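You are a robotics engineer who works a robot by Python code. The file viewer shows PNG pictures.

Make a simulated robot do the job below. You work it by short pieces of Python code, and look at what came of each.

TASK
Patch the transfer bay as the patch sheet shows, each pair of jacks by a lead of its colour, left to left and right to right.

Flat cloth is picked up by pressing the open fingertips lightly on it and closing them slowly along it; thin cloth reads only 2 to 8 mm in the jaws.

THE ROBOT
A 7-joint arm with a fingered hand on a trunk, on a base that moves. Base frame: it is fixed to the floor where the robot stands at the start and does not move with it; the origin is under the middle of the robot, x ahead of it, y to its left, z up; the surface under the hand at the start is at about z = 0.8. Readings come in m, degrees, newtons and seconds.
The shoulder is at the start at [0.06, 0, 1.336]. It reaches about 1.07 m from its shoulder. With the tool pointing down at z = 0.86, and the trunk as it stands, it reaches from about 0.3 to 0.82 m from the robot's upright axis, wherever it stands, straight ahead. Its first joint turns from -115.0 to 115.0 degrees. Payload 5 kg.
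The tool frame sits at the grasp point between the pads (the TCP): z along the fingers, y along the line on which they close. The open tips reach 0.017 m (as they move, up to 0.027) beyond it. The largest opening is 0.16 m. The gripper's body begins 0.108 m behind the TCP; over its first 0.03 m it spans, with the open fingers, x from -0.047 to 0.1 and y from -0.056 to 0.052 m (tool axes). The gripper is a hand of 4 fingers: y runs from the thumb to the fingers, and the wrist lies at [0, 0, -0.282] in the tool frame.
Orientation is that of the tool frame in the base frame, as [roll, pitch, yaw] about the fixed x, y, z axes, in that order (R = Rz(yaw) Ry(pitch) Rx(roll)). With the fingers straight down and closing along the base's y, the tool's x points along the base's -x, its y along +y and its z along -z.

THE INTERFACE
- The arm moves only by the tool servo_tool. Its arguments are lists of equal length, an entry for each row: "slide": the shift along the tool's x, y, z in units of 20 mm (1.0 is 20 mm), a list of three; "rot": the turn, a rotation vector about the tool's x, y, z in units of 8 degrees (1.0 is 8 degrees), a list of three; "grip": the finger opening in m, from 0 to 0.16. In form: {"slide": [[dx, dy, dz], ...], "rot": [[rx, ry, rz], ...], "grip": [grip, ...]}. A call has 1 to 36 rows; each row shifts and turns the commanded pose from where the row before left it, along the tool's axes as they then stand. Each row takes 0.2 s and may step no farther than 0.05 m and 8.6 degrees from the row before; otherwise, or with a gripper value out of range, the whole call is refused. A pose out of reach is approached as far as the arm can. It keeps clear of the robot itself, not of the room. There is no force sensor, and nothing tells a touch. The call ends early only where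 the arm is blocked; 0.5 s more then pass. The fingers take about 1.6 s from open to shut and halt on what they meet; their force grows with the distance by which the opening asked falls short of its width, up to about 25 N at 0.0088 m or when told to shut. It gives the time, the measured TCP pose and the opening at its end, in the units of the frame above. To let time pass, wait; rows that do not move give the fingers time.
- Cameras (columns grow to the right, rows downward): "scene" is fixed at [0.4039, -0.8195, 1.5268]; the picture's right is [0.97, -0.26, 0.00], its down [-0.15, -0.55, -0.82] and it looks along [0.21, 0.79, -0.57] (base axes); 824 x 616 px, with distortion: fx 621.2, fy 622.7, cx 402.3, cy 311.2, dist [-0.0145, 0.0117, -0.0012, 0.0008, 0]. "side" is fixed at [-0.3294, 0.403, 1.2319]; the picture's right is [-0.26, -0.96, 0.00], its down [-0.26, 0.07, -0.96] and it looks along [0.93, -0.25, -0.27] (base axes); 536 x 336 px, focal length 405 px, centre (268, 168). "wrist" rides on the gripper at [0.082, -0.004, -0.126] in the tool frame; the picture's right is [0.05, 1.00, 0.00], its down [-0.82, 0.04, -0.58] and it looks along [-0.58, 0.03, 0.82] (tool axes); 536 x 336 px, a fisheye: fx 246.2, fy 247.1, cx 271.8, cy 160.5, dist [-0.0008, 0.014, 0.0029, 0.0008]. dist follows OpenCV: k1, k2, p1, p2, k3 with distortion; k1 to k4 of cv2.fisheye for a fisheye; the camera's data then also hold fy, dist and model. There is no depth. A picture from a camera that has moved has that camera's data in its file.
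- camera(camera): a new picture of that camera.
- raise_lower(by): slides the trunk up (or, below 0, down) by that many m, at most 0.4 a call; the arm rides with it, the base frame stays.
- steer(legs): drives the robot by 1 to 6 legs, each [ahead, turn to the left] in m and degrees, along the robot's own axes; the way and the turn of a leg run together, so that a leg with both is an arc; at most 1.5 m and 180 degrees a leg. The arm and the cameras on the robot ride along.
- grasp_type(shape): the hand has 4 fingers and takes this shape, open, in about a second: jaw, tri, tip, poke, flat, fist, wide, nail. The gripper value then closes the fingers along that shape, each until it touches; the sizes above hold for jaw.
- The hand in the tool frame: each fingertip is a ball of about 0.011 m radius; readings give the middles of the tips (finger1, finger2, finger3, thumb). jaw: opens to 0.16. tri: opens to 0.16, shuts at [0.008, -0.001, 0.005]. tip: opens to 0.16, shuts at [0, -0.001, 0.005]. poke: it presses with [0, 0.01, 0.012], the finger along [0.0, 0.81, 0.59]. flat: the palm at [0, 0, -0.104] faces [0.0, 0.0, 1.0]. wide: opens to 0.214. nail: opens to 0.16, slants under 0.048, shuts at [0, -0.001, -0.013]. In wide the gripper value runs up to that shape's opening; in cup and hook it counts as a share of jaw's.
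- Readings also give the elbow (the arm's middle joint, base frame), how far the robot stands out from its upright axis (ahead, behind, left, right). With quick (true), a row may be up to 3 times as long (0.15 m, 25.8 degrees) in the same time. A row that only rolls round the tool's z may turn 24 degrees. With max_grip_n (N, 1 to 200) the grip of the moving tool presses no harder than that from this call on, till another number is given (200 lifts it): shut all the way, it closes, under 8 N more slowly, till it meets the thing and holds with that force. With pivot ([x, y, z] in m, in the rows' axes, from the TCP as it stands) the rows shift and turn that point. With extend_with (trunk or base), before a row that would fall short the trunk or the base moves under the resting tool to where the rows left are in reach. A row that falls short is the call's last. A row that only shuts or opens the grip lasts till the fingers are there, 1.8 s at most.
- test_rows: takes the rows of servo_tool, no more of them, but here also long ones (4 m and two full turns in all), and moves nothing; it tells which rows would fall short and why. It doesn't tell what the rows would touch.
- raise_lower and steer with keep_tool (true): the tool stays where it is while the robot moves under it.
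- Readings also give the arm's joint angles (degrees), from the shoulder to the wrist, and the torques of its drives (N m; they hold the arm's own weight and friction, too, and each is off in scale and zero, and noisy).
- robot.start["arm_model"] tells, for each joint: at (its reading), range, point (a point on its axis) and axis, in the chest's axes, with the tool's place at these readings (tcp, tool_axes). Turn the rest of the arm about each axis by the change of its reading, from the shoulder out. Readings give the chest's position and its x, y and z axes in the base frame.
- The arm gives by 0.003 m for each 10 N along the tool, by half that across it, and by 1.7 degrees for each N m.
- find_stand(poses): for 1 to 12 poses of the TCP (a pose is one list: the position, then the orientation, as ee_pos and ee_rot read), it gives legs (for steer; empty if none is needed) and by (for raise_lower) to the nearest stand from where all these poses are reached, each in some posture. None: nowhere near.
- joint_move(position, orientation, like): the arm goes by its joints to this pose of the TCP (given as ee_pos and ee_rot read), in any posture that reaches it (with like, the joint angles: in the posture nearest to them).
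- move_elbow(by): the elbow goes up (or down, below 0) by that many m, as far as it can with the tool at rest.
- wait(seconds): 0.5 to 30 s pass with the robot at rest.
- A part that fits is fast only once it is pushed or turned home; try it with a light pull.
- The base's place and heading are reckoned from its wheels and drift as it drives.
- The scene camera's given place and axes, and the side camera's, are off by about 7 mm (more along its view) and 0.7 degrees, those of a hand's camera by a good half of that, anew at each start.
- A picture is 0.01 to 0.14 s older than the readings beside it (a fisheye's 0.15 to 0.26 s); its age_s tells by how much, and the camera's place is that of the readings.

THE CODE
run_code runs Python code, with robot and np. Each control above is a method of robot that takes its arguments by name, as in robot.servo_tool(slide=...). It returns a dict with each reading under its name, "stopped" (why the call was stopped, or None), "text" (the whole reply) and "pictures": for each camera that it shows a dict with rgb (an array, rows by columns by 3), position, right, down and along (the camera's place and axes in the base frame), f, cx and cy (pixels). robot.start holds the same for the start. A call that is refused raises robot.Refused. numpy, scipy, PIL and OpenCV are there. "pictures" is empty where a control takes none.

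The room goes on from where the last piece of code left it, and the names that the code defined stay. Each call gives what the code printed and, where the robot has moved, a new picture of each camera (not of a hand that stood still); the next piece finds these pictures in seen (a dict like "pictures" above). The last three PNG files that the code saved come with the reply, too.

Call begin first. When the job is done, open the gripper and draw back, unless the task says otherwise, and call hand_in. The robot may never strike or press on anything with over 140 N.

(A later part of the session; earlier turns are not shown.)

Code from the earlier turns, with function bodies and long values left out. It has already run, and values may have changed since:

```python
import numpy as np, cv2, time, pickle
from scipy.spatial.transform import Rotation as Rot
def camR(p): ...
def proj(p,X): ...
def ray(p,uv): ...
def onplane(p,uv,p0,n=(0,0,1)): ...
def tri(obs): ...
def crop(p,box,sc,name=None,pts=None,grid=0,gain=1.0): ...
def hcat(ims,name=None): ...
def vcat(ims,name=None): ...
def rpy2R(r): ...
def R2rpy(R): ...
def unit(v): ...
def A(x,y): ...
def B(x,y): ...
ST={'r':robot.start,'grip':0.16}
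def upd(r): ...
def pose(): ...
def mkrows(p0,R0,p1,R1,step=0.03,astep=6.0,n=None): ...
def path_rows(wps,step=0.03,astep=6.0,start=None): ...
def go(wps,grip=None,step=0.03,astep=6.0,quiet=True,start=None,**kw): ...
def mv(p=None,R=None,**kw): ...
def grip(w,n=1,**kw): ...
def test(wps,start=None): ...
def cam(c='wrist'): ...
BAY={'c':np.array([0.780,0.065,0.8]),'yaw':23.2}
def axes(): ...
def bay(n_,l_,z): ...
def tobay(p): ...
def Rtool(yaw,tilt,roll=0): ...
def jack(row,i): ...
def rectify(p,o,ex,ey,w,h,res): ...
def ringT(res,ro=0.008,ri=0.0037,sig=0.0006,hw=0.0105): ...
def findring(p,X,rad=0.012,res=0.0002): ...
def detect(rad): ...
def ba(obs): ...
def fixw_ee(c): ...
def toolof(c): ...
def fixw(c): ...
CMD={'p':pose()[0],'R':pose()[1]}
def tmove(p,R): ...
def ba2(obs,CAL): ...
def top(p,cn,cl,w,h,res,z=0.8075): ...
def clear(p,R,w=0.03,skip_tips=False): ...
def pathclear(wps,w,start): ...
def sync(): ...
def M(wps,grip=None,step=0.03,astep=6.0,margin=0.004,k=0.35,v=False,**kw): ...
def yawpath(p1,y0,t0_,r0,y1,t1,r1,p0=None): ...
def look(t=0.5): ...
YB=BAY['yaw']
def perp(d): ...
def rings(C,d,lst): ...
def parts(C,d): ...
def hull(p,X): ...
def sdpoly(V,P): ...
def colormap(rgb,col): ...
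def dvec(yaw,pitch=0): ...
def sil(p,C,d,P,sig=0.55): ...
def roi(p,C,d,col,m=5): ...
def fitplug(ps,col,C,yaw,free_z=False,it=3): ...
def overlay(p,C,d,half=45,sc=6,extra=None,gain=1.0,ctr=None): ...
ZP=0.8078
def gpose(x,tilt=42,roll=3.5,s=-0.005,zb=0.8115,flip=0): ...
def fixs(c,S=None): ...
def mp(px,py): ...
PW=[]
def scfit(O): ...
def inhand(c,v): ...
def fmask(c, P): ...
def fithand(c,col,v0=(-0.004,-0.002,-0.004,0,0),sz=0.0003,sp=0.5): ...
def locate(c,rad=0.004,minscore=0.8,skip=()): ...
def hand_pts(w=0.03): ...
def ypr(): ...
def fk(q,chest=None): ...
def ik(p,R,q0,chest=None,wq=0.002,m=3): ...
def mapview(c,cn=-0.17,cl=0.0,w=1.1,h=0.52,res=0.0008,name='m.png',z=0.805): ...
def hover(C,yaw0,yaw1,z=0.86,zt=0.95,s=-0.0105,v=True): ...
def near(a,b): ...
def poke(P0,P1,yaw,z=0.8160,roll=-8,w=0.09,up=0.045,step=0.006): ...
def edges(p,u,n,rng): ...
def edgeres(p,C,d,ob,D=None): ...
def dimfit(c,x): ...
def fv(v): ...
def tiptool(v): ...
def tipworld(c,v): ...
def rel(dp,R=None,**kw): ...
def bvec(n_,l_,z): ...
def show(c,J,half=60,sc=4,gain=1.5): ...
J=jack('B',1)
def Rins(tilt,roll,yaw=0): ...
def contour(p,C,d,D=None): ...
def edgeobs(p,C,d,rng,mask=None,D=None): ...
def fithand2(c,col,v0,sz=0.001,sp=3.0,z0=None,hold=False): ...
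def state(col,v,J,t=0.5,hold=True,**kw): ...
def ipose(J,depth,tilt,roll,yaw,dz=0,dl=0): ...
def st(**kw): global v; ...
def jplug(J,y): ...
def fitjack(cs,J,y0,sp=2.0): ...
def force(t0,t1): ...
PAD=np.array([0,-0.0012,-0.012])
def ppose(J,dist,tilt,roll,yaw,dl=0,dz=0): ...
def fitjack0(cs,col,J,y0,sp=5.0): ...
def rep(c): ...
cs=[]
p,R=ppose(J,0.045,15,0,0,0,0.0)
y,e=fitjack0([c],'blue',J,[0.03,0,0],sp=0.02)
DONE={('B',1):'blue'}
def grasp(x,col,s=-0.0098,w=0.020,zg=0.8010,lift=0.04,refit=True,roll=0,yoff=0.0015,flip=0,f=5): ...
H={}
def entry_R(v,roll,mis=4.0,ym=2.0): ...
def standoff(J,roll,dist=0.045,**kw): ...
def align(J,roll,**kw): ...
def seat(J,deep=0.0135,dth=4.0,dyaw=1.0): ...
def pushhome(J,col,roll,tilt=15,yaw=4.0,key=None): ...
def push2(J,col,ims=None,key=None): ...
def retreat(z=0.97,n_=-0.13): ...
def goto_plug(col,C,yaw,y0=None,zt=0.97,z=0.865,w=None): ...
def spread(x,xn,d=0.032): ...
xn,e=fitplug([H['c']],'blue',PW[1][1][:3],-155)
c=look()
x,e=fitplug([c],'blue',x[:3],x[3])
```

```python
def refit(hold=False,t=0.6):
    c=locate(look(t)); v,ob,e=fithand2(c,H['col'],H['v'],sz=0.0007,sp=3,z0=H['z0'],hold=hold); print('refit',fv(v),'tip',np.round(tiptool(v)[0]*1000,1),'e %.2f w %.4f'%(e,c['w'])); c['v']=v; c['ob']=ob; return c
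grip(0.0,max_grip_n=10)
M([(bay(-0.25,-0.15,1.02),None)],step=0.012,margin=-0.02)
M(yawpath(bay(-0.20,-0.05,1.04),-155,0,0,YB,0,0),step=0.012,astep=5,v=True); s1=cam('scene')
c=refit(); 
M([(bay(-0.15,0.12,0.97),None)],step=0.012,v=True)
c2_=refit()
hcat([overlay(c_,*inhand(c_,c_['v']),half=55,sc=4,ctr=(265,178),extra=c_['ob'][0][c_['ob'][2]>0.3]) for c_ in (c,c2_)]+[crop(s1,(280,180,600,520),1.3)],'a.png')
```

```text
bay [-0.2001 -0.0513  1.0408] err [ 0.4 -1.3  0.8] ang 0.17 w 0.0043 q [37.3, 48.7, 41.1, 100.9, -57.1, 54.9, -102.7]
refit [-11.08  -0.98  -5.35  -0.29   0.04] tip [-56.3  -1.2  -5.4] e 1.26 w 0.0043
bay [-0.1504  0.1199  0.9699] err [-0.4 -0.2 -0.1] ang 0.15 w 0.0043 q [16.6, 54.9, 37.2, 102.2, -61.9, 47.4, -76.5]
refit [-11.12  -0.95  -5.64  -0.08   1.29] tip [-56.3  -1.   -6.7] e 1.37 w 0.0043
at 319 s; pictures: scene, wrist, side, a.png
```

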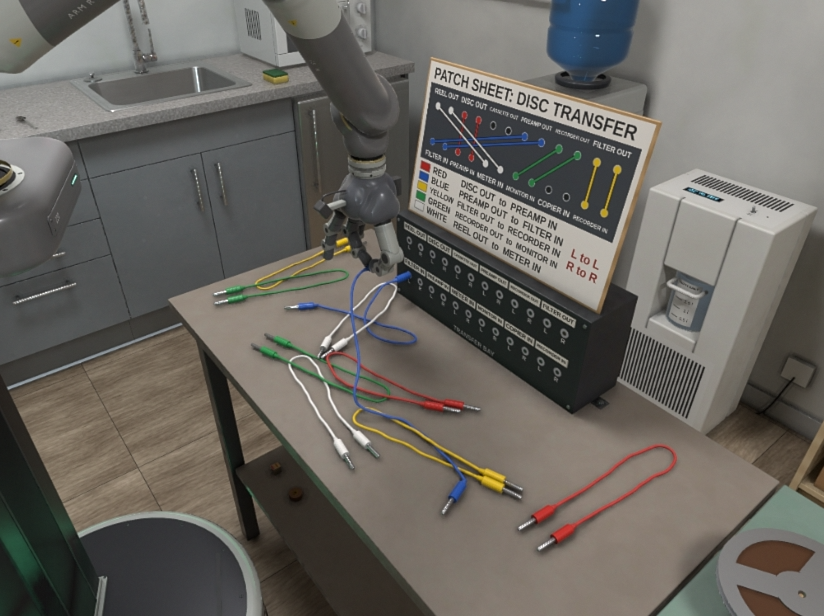

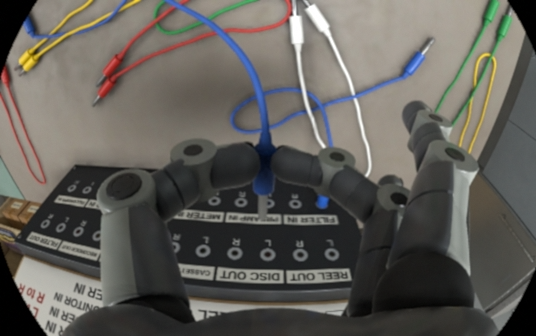

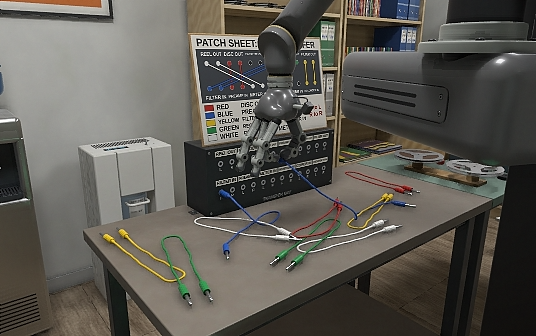

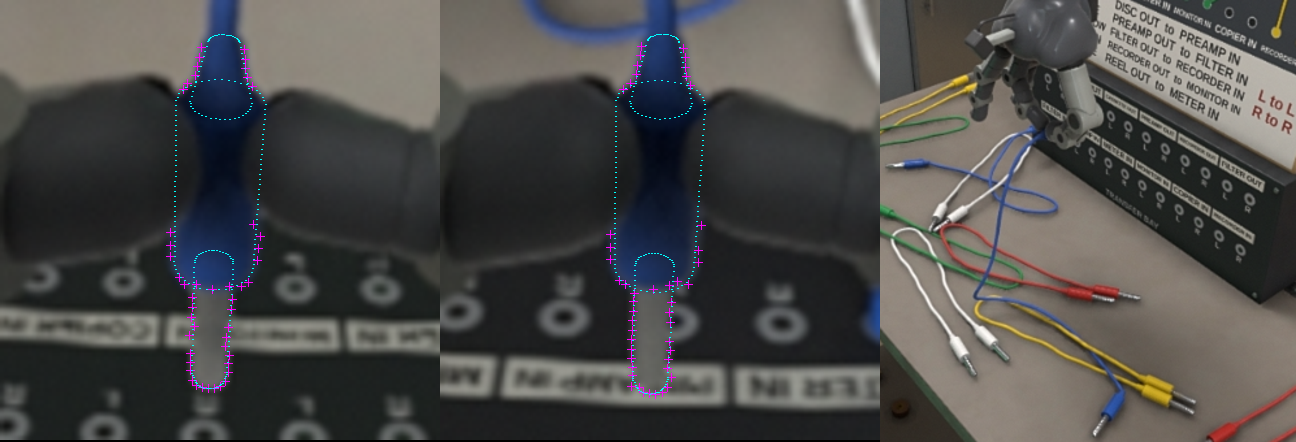

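```python
H['v']=np.array([-0.0112,-0.001,-0.0053,0.0,0.4]); J=jack('B',2)
p,R=standoff(J,20); M([(p+[0,0,0.03],R),(p,R)],step=0.01,astep=4,v=True)
c=align(J,20); print(clear(*pose(),0.005))
if np.abs(c['E'][1:]).max()<0.0008: ok=seat(J)
```

```text
bay [-0.0999  0.1658  0.861 ] err [0.4 1.8 0.8] ang 0.18 w 0.0043 q [23.7, 78.6, 45.2, 86.6, -55.6, 43.3, -94.6]
tip n,l,z [-7.1  0.3  0.4] dir l,z 0.2 4.6 v [-11.42  -0.89  -5.31  -0.04   0.4 ] e 1.36 rings 4 w 0.0043 lag [-1.  -0.6 -0.3]
[0.0422 0.0241 0.041 ]
entered: tip [4.9 0.2 0.7] F [-0.1 -0.4  0.3] v [-11.78  -1.09  -5.31  -0.52   0.4 ]
clear [0.0443 0.0088 0.0308]
seated: F [ 6.4  1.2 -0.7] lag [ 2.2 -0.7 -0.7]
at 328 s; pictures: scene, wrist, side, b.png
```

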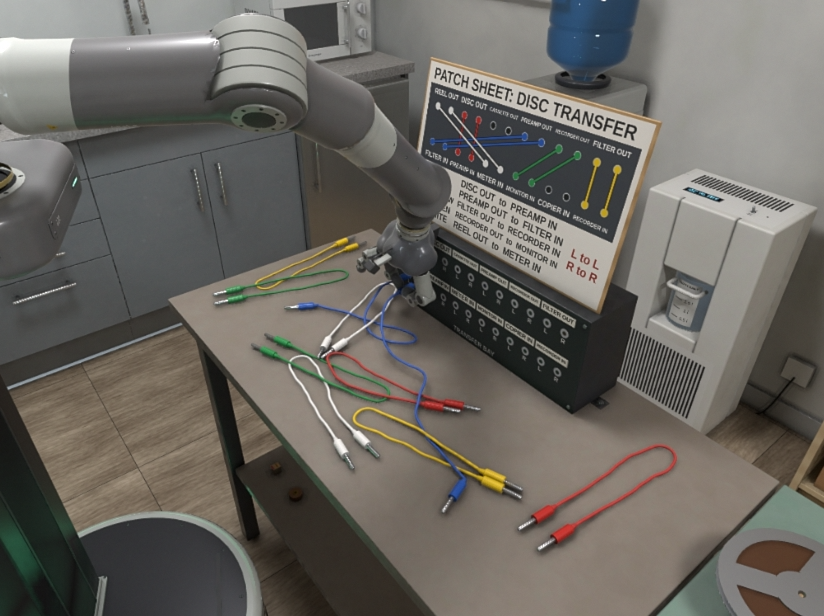

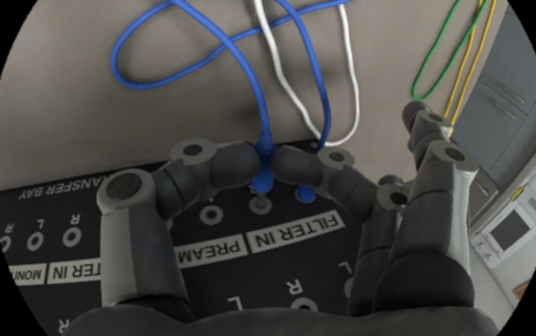

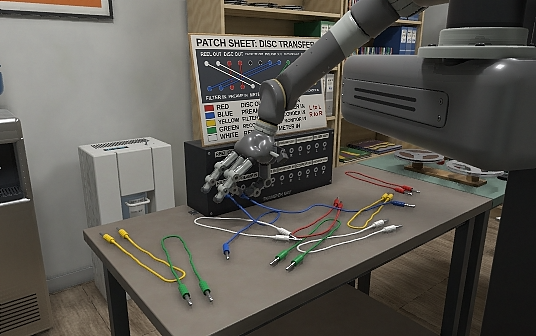

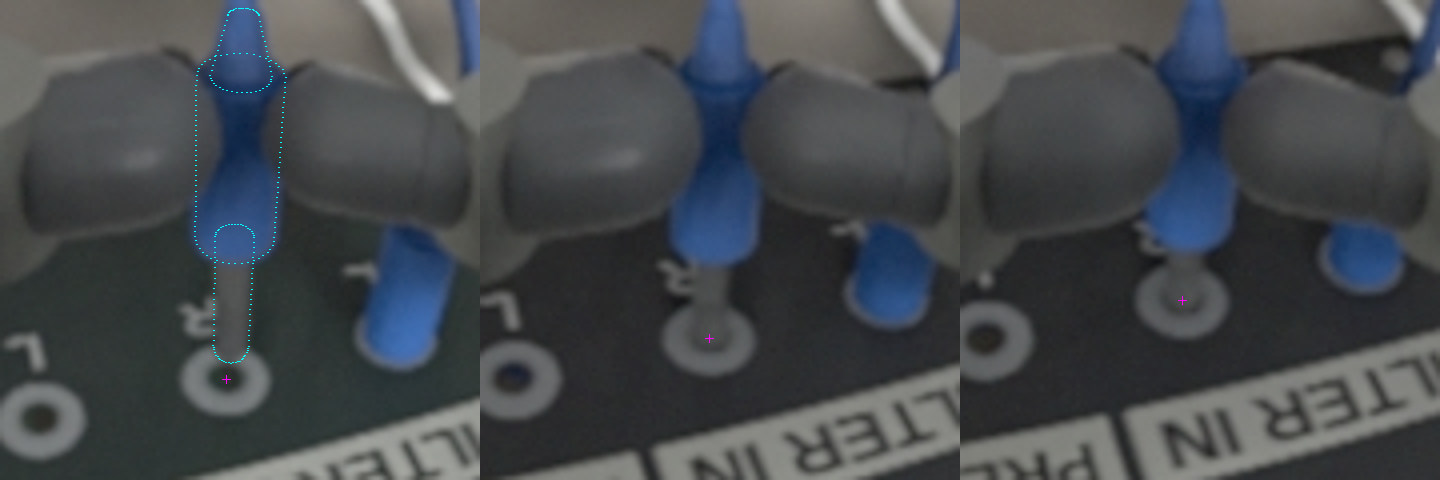

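```python
ok=pushhome(J,'blue',20,key=('B',2)); print(ok)
```

```text
released: depth 7.5 yaw 0.6 e 0.28
push (pad,F,w) [(-54.0, 5.6, 0.0024), (-44.1, 14.4, 0.0039), (-39.4, 13.3, 0.0039), (-39.3, 16.5, 0.0039), (-39.2, 22.7, 0.0041)] lat [-0.4 -1.7]
final depth 28.2 e 0.30
True
at 348 s; pictures: scene, wrist, side, c.png
```

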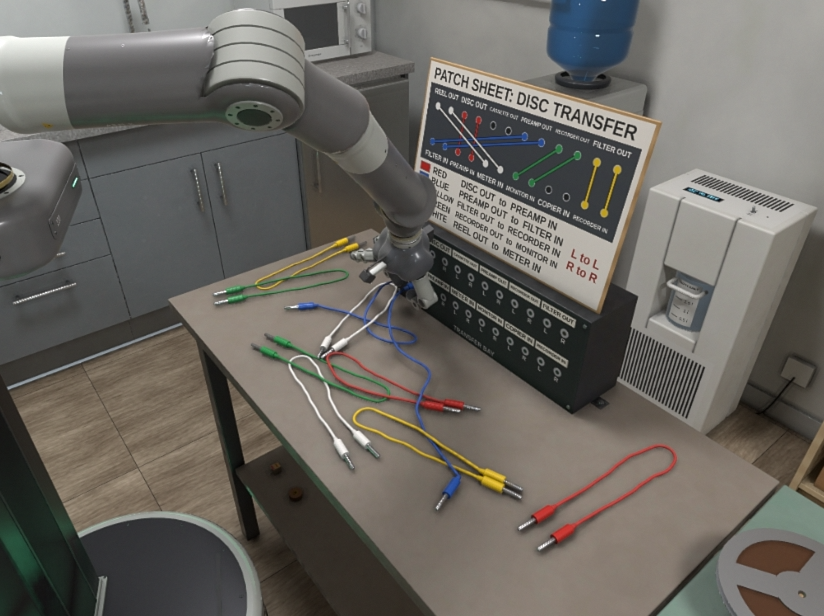

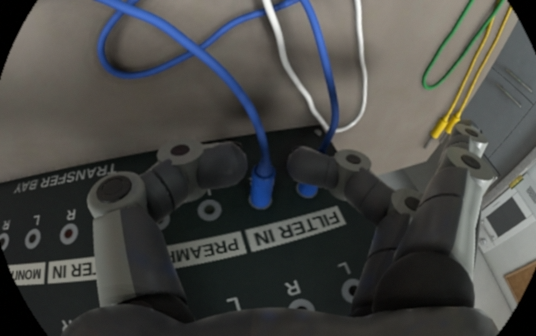

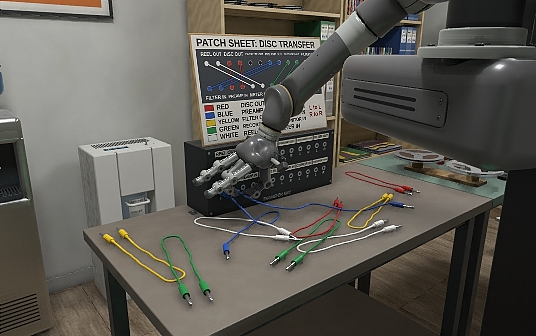

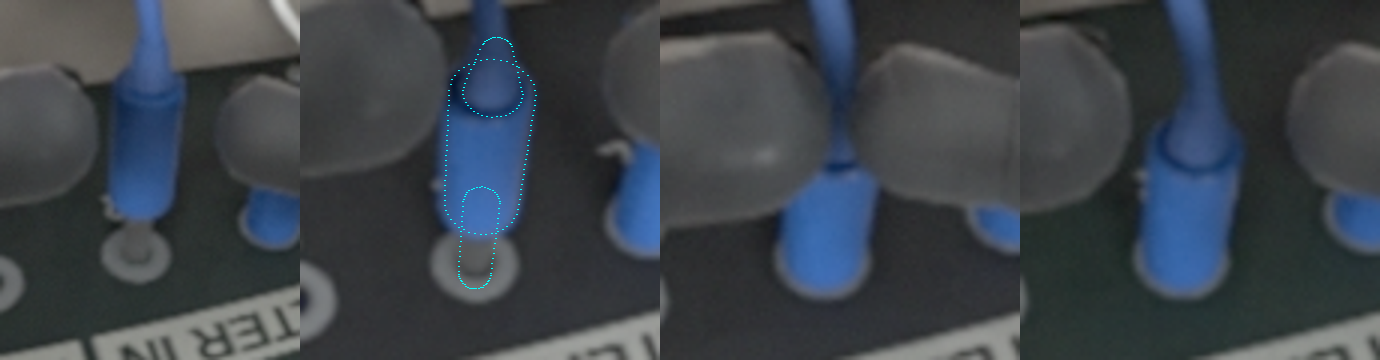

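```python
retreat()
M([(bay(-0.2,0.0,1.0),Rtool(YB,-25))],grip=0.16); c=look(1.0); mapview(c,-0.2,0.02,0.8,0.44,0.0006)
```

```text
at 354 s; pictures: scene, wrist, side, m.png
```

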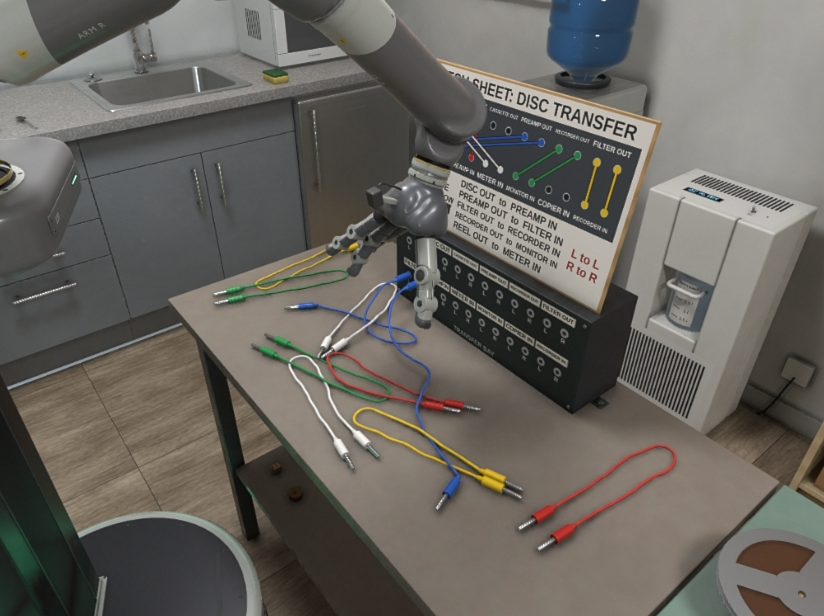

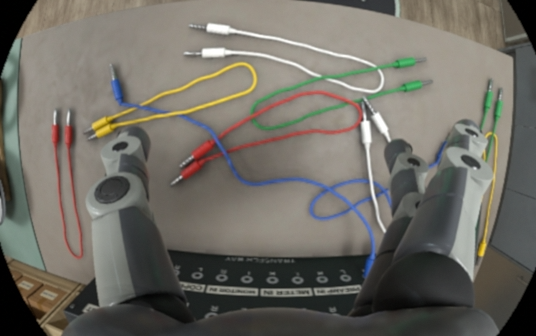

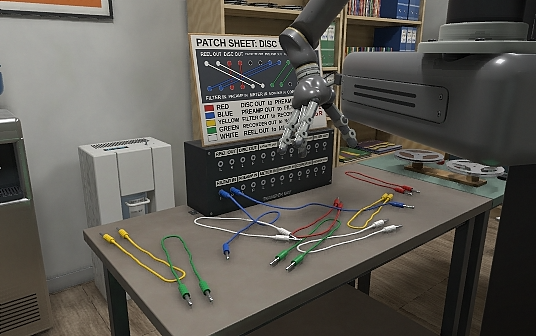

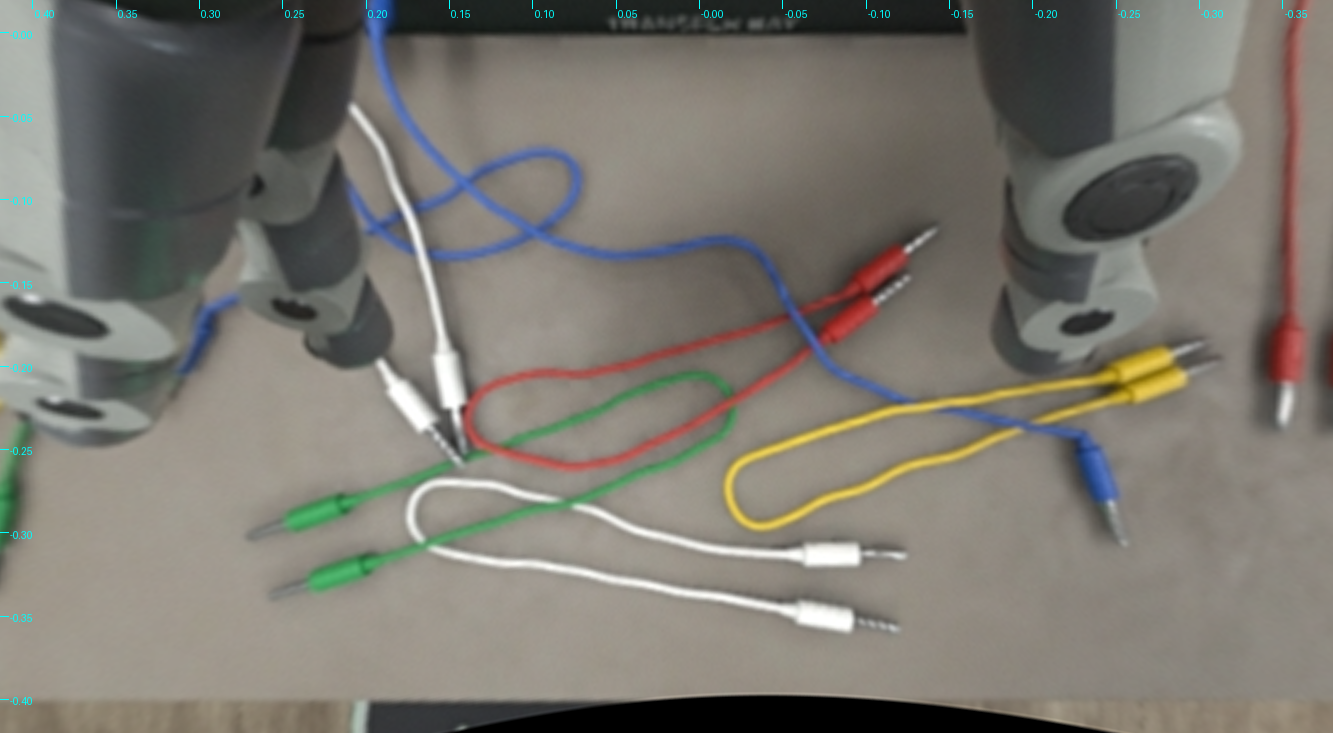

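```python
def findplug(c,col,n_,l_,ang):
    x,e=fitplug([c],col,bay(n_,l_,ZP),YB-90+ang); print(col,np.round(tobay(x[:3])[:2],4),'yaw %.1f e %.2f'%(x[3],e)); return x
def pinshaft(x,s=0.032,w=0.018,zg=0.801):
    R=Rtool(x[3],0); p=x[:3]+dvec(x[3])*s+0.0015*R[:,1]; p[2]=max(CMD['p'][2],0.85)
    M([(p,R)],margin=-0.01); grip(w,max_grip_n=200); grip(w,2); p=p.copy(); p[2]=0.818; M([(p,R)],step=0.012,margin=-0.01,k=0.5); c0=look()
    p=p.copy(); p[2]=zg; M([(p,R)],step=0.004,margin=-0.02,k=0); zd=pose()[0][2]; grip(0.0,max_grip_n=5); c1=look(0.6)
    M([(p+[0,0,0.02],R)],step=0.006,margin=-0.03,k=0.3); c2=look(); print('z',zd,c1['tp2'][2],'w',c1['w'],c2['w'],c2['tips'][[1,3]].tolist())
    hcat([crop(c,(205,65,325,215),3.4) for c in (c0,c1,c2)],'a.png'); H['s']=s; H['yaw']=x[3]
def putdown(n_,l_,yaw,s=None,z=0.8065,via=None,w=0.024,up=0.06,step=0.012):
    s=H['s'] if s is None else s; P=bay(n_,l_,CMD['p'][2] if via is None else via)+dvec(yaw)*s
    M(yawpath(P,H['yaw'],0,0,yaw,0,0),step=step,astep=5,margin=-0.02); H['yaw']=yaw; P=P.copy(); P[2]=z+0.004
    M([(P,None)],step=0.008,margin=-0.03,k=0); grip(w,max_grip_n=200); upd(robot.wait(seconds=0.5)); P=P.copy(); P[2]=0.8+up; M([(P,None)],step=0.012,margin=-0.03,k=0.5)
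    return look()
x=findplug(c,'red',-0.142,-0.108,32)
M([(bay(-0.19,-0.05,0.97),Rtool(YB,0))],grip=0.024); H['yaw']=YB
x=goto_plug('red',x[:3],x[3],z=0.86,zt=0.93); im=overlay(H['c'],x[:3],dvec(x[3]),half=60,sc=4); im.save('b.png')
R=Rtool(x[3],0); print(clear(x[:3]+dvec(x[3])*0.032,R,0.02))
```

```text
red [-0.1439 -0.1059] yaw -28.1 e 0.38
bay [-0.1521 -0.0965  0.8593] err [-1.9  0.5 -0.7] ang 0.26 w 0.0231 q [24.2, 70.8, 24.4, 79.0, -50.4, 44.8, -57.0]
red at [-0.1419 -0.1066  0.8078] yaw -29.7 e 0.30
[ 0.0078 -0.0053  0.0877]
at 359 s; pictures: scene, wrist, side, b.png
```

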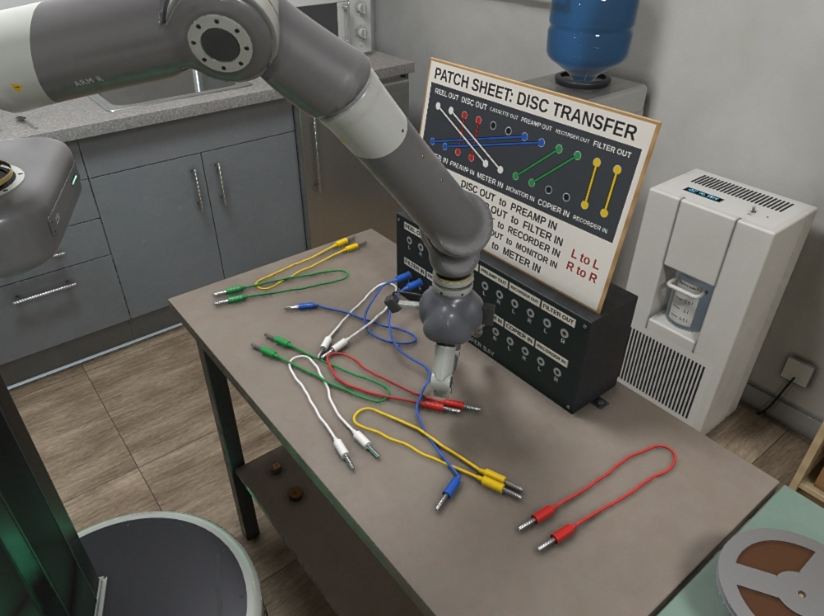

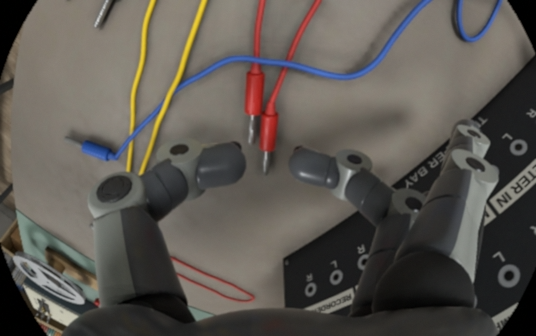

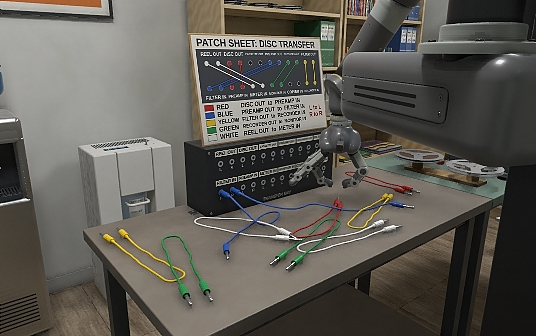

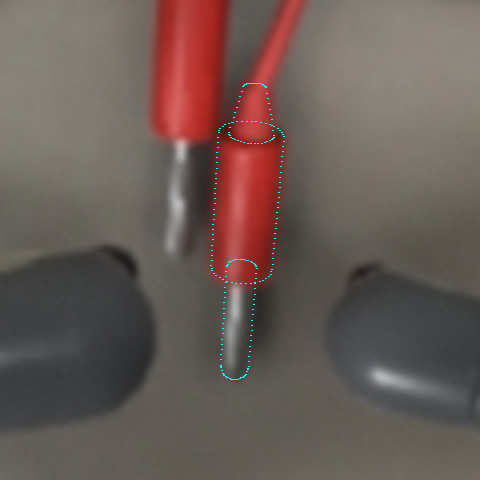

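```python
def M(wps,grip=None,step=0.03,astep=6.0,margin=0.004,k=0.35,v=False,mb=None,**kw):
    p,R=CMD['p'],CMD['R']; W=[]
    for p1,R1 in wps:
        p=p if p1 is None else np.array(p1,float); R=R if R1 is None else R1; W.append((p,R))
    if margin is not None:
        c=pathclear(W,max(ST['grip'] if grip is None else grip,0.004),(CMD['p'],CMD['R'])); mb=max(margin,0.0) if mb is None else mb
        if c[0]<margin or c[1:].min()<mb: raise RuntimeError('clearance table,bay,sheet %s'%c)
    if grip is not None: ST['grip']=grip
    S,Q,p,R=path_rows(W,step,astep,(CMD['p'],CMD['R']))
    for i in range(0,len(S),36):
        r=upd(robot.servo_tool(slide=S[i:i+36],rot=Q[i:i+36],grip=[ST['grip']]*len(S[i:i+36]),**kw))
        if r['stopped']: break
    pm,Rm=pose(); e=pm-p; ev=Rot.from_matrix(R.T@Rm).as_rotvec(); ea=np.degrees(np.linalg.norm(ev))
    if r['stopped'] or np.linalg.norm(e)>(0.016 if margin is None else 0.012) or ea>4:
        sync(); raise RuntimeError('stopped %s err %s ang %.1f q %s'%(r['stopped'],e*1000,ea,r['joint angles']))
    CMD['p']=p+k*e; CMD['R']=R@Rot.from_rotvec(k*ev).as_matrix()
    if v: print('bay',tobay(pm),'err',np.round(e*1000,1),'ang %.2f'%ea,'w',r['grip_width'],'q',r['joint angles'])
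    return r
def pinshaft(x,s=0.032,w=0.018,zg=0.801,dyaw=0):
    R=Rtool(x[3]+dyaw,0); p=x[:3]+dvec(x[3])*s+0.0015*R[:,1]; p[2]=max(CMD['p'][2],0.85)
    M([(p,R)],margin=-0.01); grip(w,max_grip_n=200); grip(w,2); p=p.copy(); p[2]=0.818; M([(p,R)],step=0.012,margin=-0.01,k=0.5); c0=look()
    p=p.copy(); p[2]=zg; M([(p,R)],step=0.004,margin=-0.02,k=0); zd=pose()[0][2]; grip(0.0,max_grip_n=5); c1=look(0.6)
    M([(p+[0,0,0.02],R)],step=0.006,margin=-0.03,k=0.3); c2=look(); print('z',zd,c1['tp2'][2],'w',c1['w'],c2['w'],c2['tips'][[1,3]].tolist())
    hcat([crop(c,(205,65,325,215),3.4) for c in (c0,c1,c2)],'a.png'); H['s']=s; H['yaw']=x[3]+dyaw
print(clear(x[:3]+dvec(x[3])*0.032,Rtool(x[3]+17,0),0.02))
pinshaft(x,dyaw=17)
```

```text
[0.0078 0.0149 0.0901]
z 0.8018 0.803757185280992 w 0.0007 0.0007 [[-0.0004, 0.0089, -0.013], [0.0003, -0.0131, -0.0145]]
at 369 s; pictures: scene, wrist, side, a.png
```

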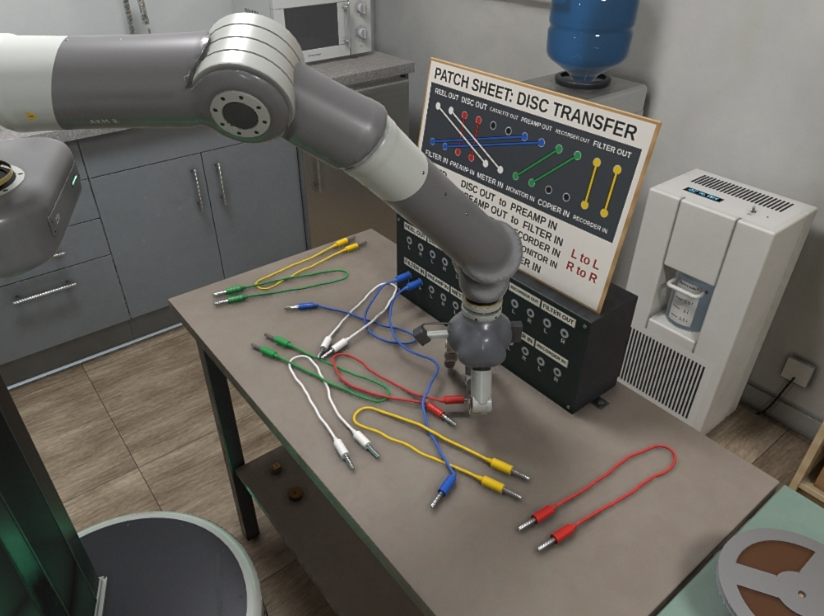

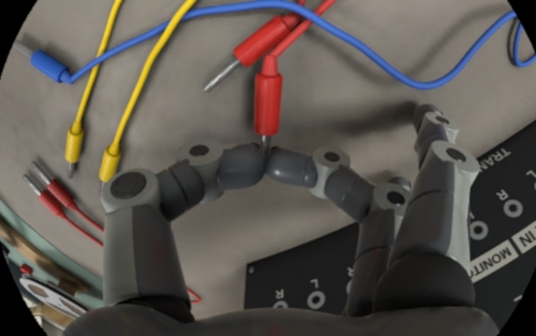

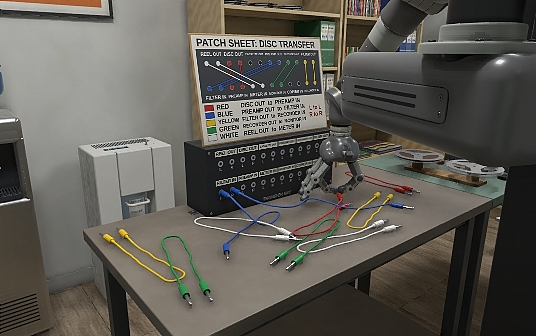

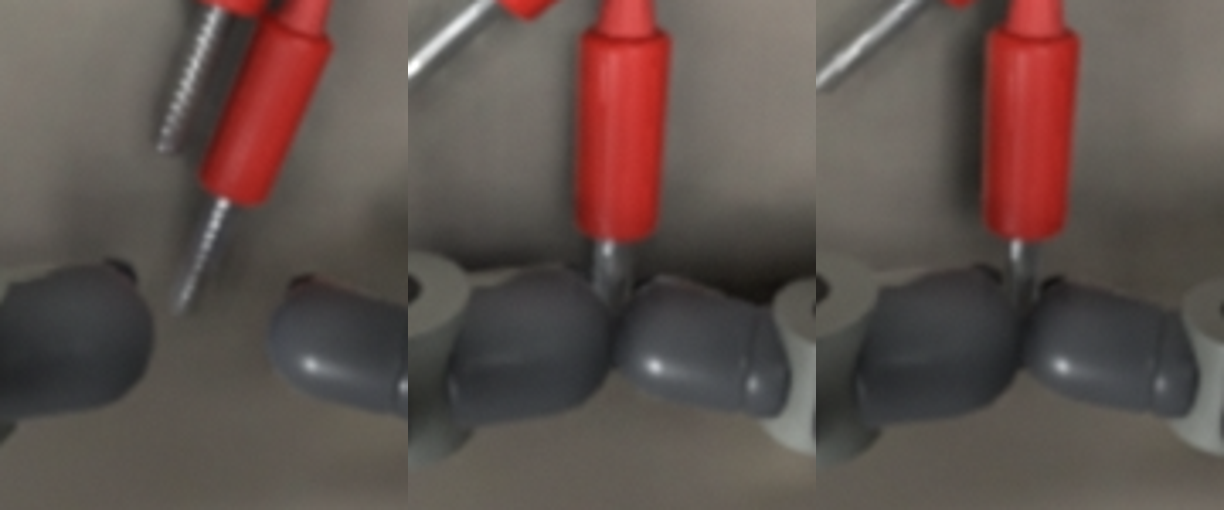

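```python
c=putdown(-0.125,-0.175,-15,z=0.804)
x=findplug(c,'red',-0.125,-0.175,52); overlay(c,x[:3],dvec(x[3]),half=60,sc=4).save('b.png'); print(ST['r']['joint angles'])
```

```text
Traceback (most recent call last):
  File "code55", line 2, in <module>
    c=putdown(-0.125,-0.175,-15,z=0.804)
  File "code53", line 12, in putdown
    M(yawpath(P,H['yaw'],0,0,yaw,0,0),step=step,astep=5,margin=-0.02); H['yaw']=yaw; P=P.copy(); P[2]=z+0.004
    ~^^^^^^^^^^^^^^^^^^^^^^^^^^^^^^^^^^^^^^^^^^^^^^^^^^^^^^^^^^^^^^^^
  File "code54", line 8, in M
    if c[0]<margin or c[1:].min()<mb: raise RuntimeError('clearance table,bay,sheet %s'%c)
                                      ^^^^^^^^^^^^^^^^^^^^^^^^^^^^^^^^^^^^^^^^^^^^^^^^^^^^
RuntimeError: clearance table,bay,sheet [ 0.0053 -0.011   0.0645]
at 369 s; pictures: none, as the robot has not moved
```

```python
c=putdown(-0.130,-0.160,2,z=0.804)
x=findplug(c,'red',-0.130,-0.160,69); overlay(c,x[:3],dvec(x[3]),half=60,sc=4).save('b.png'); print(ST['r']['joint angles'])
```

```text
red [-0.1275 -0.1621] yaw 0.6 e 0.30
[24.8, 80.8, 29.7, 54.2, -54.4, 61.8, -103.3]
at 375 s; pictures: scene, wrist, side, b.png
```

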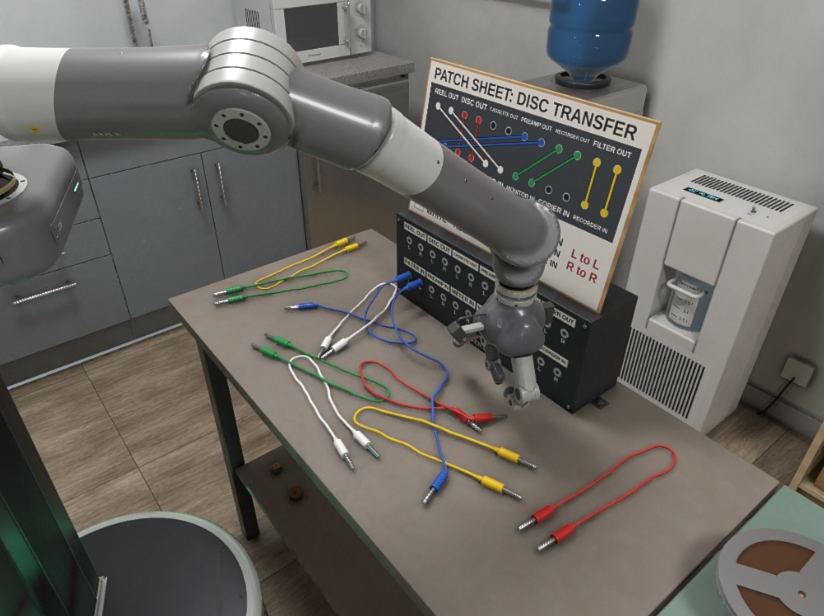

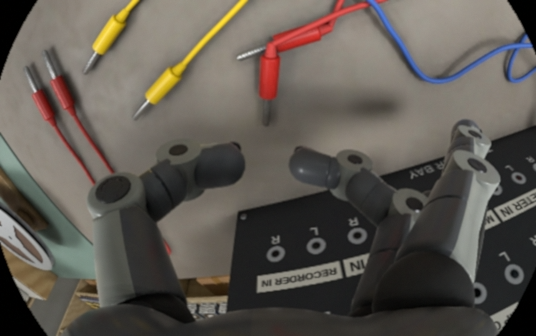

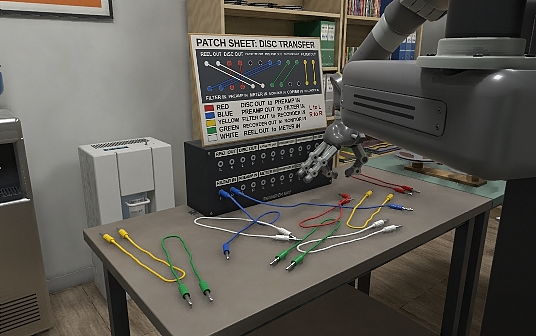

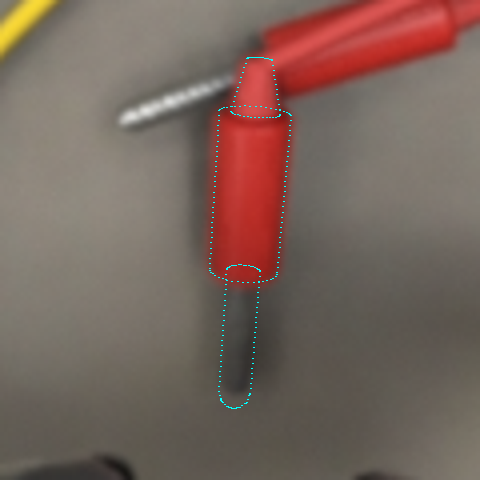

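```python
pinshaft(x,s=0.030)
c=putdown(-0.092,-0.105,20,z=0.804,via=0.85)
x=findplug(c,'red',-0.092,-0.105,87); overlay(c,x[:3],dvec(x[3]),half=60,sc=4).save('b.png'); print(ST['r']['joint angles'])
```

```text
z 0.7993 0.8025216393386866 w 0.0 0.0 [[-0.0009, 0.0086, -0.0121], [-0.0002, -0.0148, -0.014]]
red [-0.0956 -0.1075] yaw 20.5 e 0.23
[18.6, 80.6, 29.7, 54.5, -54.6, 62.1, -114.7]
at 392 s; pictures: scene, wrist, side, a.png, b.png
```

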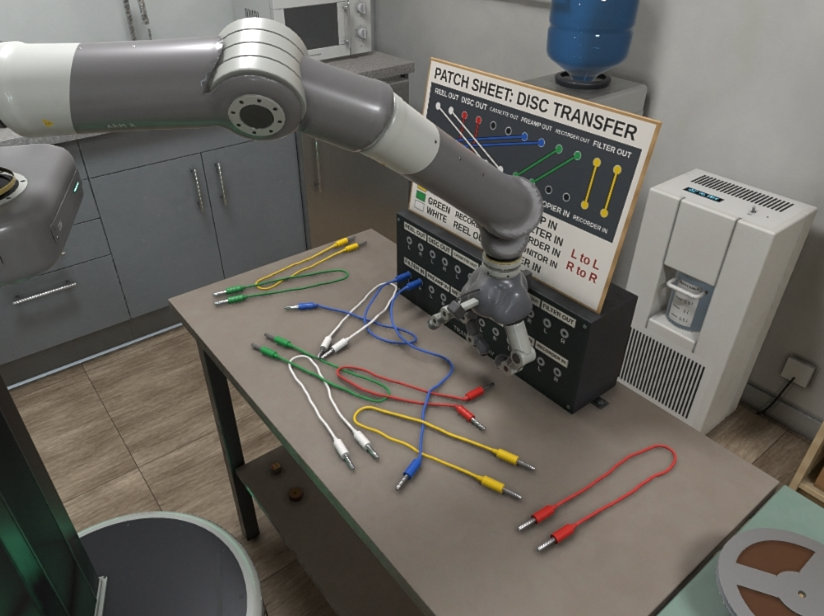

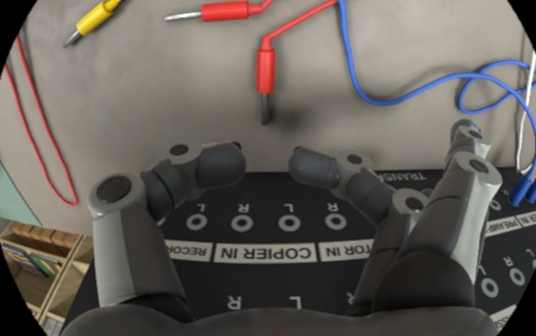

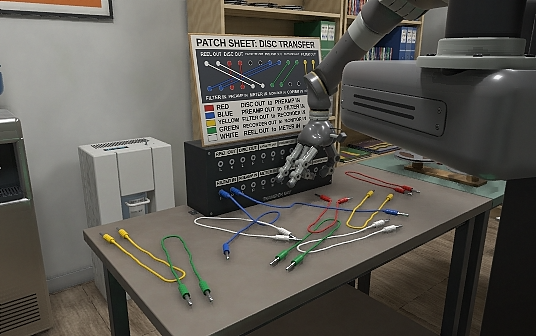

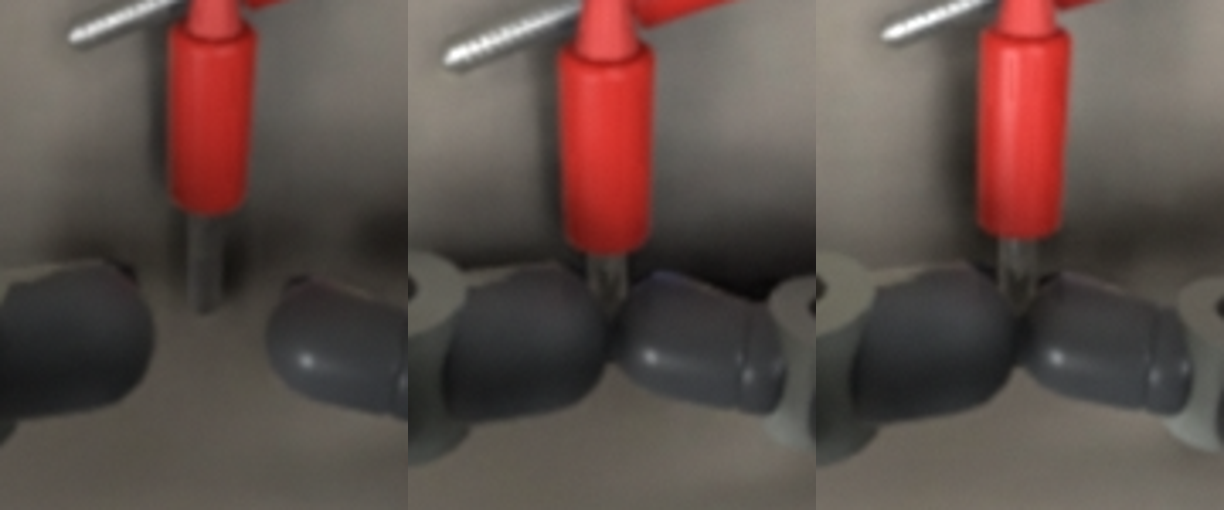

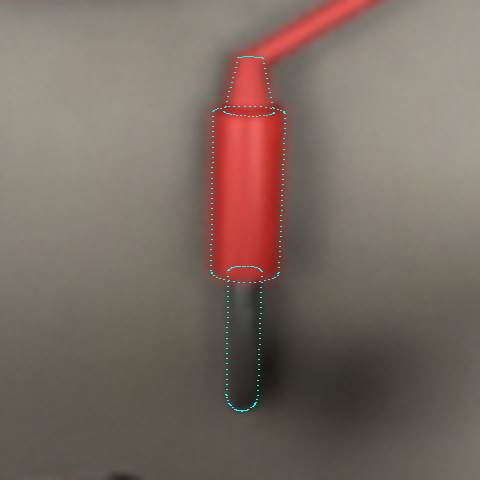

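```python
x=goto_plug('red',x[:3],x[3],z=0.86,zt=0.86)
ok=grasp(x,'red')
if ok:
    grip(0.0,max_grip_n=10); J=jack('B',3); p,R=standoff(J,20)
    M([(bay(-0.115,-0.10,0.885),None),(bay(-0.12,0.06,0.895),Rtool(YB,0))],step=0.012,margin=-0.02,v=True); c=refit()
    overlay(c,*inhand(c,c['v']),half=55,sc=4,ctr=(265,178),extra=c['ob'][0][c['ob'][2]>0.3]).save('b.png')
```

```text
bay [-0.1093 -0.1069  0.86  ] err [-3.  -1.1  0. ] ang 0.44 w 0.0238 q [23.8, 75.1, 29.1, 68.6, -54.6, 53.5, -110.0]
red at [-0.0966 -0.1069  0.8078] yaw 20.3 e 0.23
refit [ 1.5 -0.5] -0.5 0.24
z down 0.8002 shut 0.8026  w 0.0080 0.0080 q [22.4, 77.6, 28.0, 65.6, -53.8, 53.5, -109.9]
in hand [-10.6   -0.69  -6.85   0.56   0.46] tip [-55.8  -0.3  -7.2] 0.82
bay [-0.1186  0.0606  0.8942] err [ 1.   1.  -0.8] ang 0.26 w 0.0069 q [13.2, 63.2, 27.6, 89.8, -53.4, 44.1, -88.8]
refit [-10.79  -0.66  -6.77   0.72  -0.44] tip [-56.   -0.1  -6.4] e 1.04 w 0.0069
at 408 s; pictures: scene, wrist, side, a.png, b.png
```

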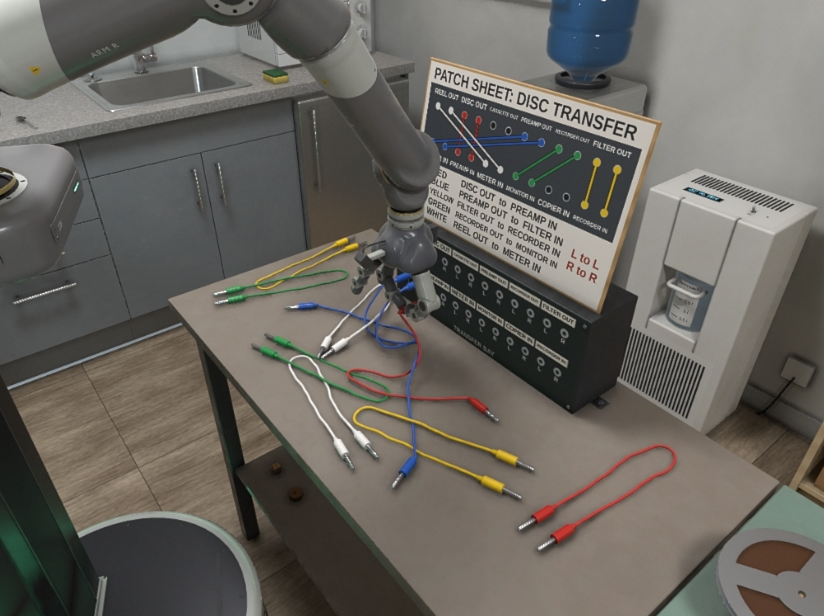

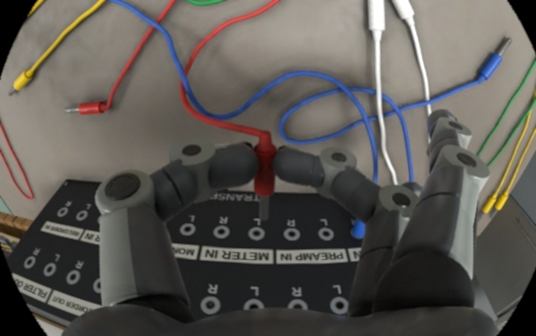

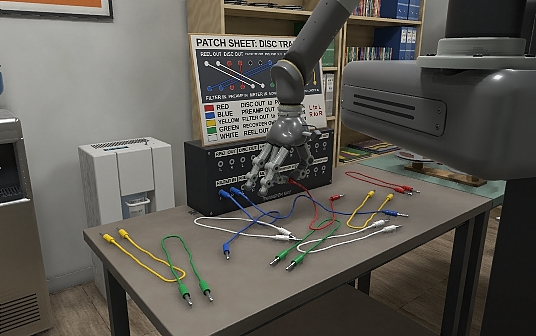

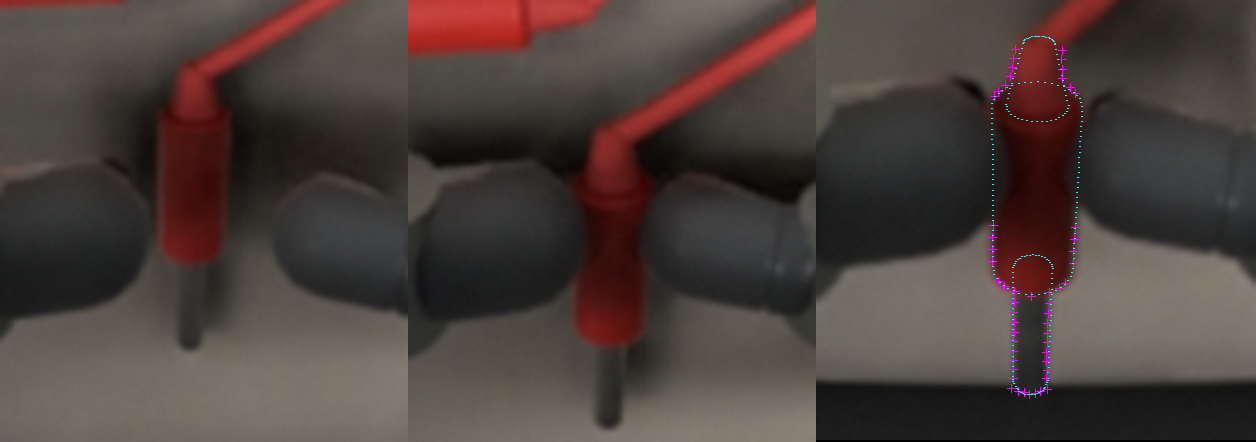

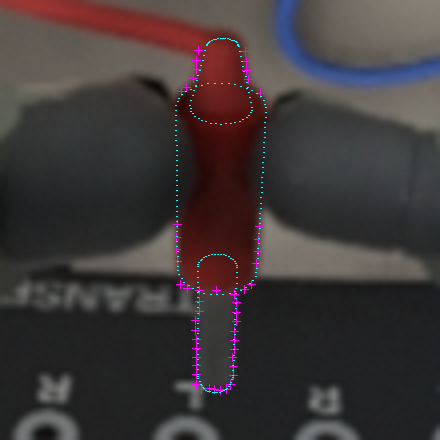

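```python
H['v']=(H['v']+c['v'])/2
p,R=standoff(J,20); M([(p+[0,0,0.02],R),(p,R)],step=0.01,astep=4,v=True)
c=align(J,20)
if np.abs(c['E'][1:]).max()<0.0008: ok=seat(J)
```

```text
bay [-0.1025  0.1274  0.8581] err [-1.6 -2.  -0.5] ang 0.19 w 0.0069 q [23.6, 75.8, 40.2, 84.7, -45.1, 43.1, -104.2]
tip n,l,z [-9.3  0.8 -0.9] dir l,z 0.7 4.4 v [-10.41  -0.58  -6.81   0.79   0.  ] e 1.26 rings 4 w 0.0069 lag [ 0.2 -0.4  0.1]
tip n,l,z [-8.  -0.   0.9] dir l,z 0.6 4.4 v [-10.76  -0.6   -6.82   0.7    0.02] e 1.47 rings 4 w 0.0069 lag [ 0.3 -0.4 -0.9]
tip n,l,z [-8.3 -0.  -0.5] dir l,z 0.6 4.4 v [-10.32  -0.64  -6.81   0.72  -0.01] e 1.34 rings 4 w 0.0069 lag [ 0.2 -0.4 -0.3]
entered: tip [ 5.8 -0.7  0.3] F [ 0.2 -0.2  0.5] v [-10.47  -0.49  -6.82   1.42  -0.  ]
clear [0.0428 0.0032 0.029 ]
seated: F [ 3.1  0.1 -1.9] lag [ 1.6  0.7 -0.7]
at 419 s; pictures: scene, wrist, side, b.png
```

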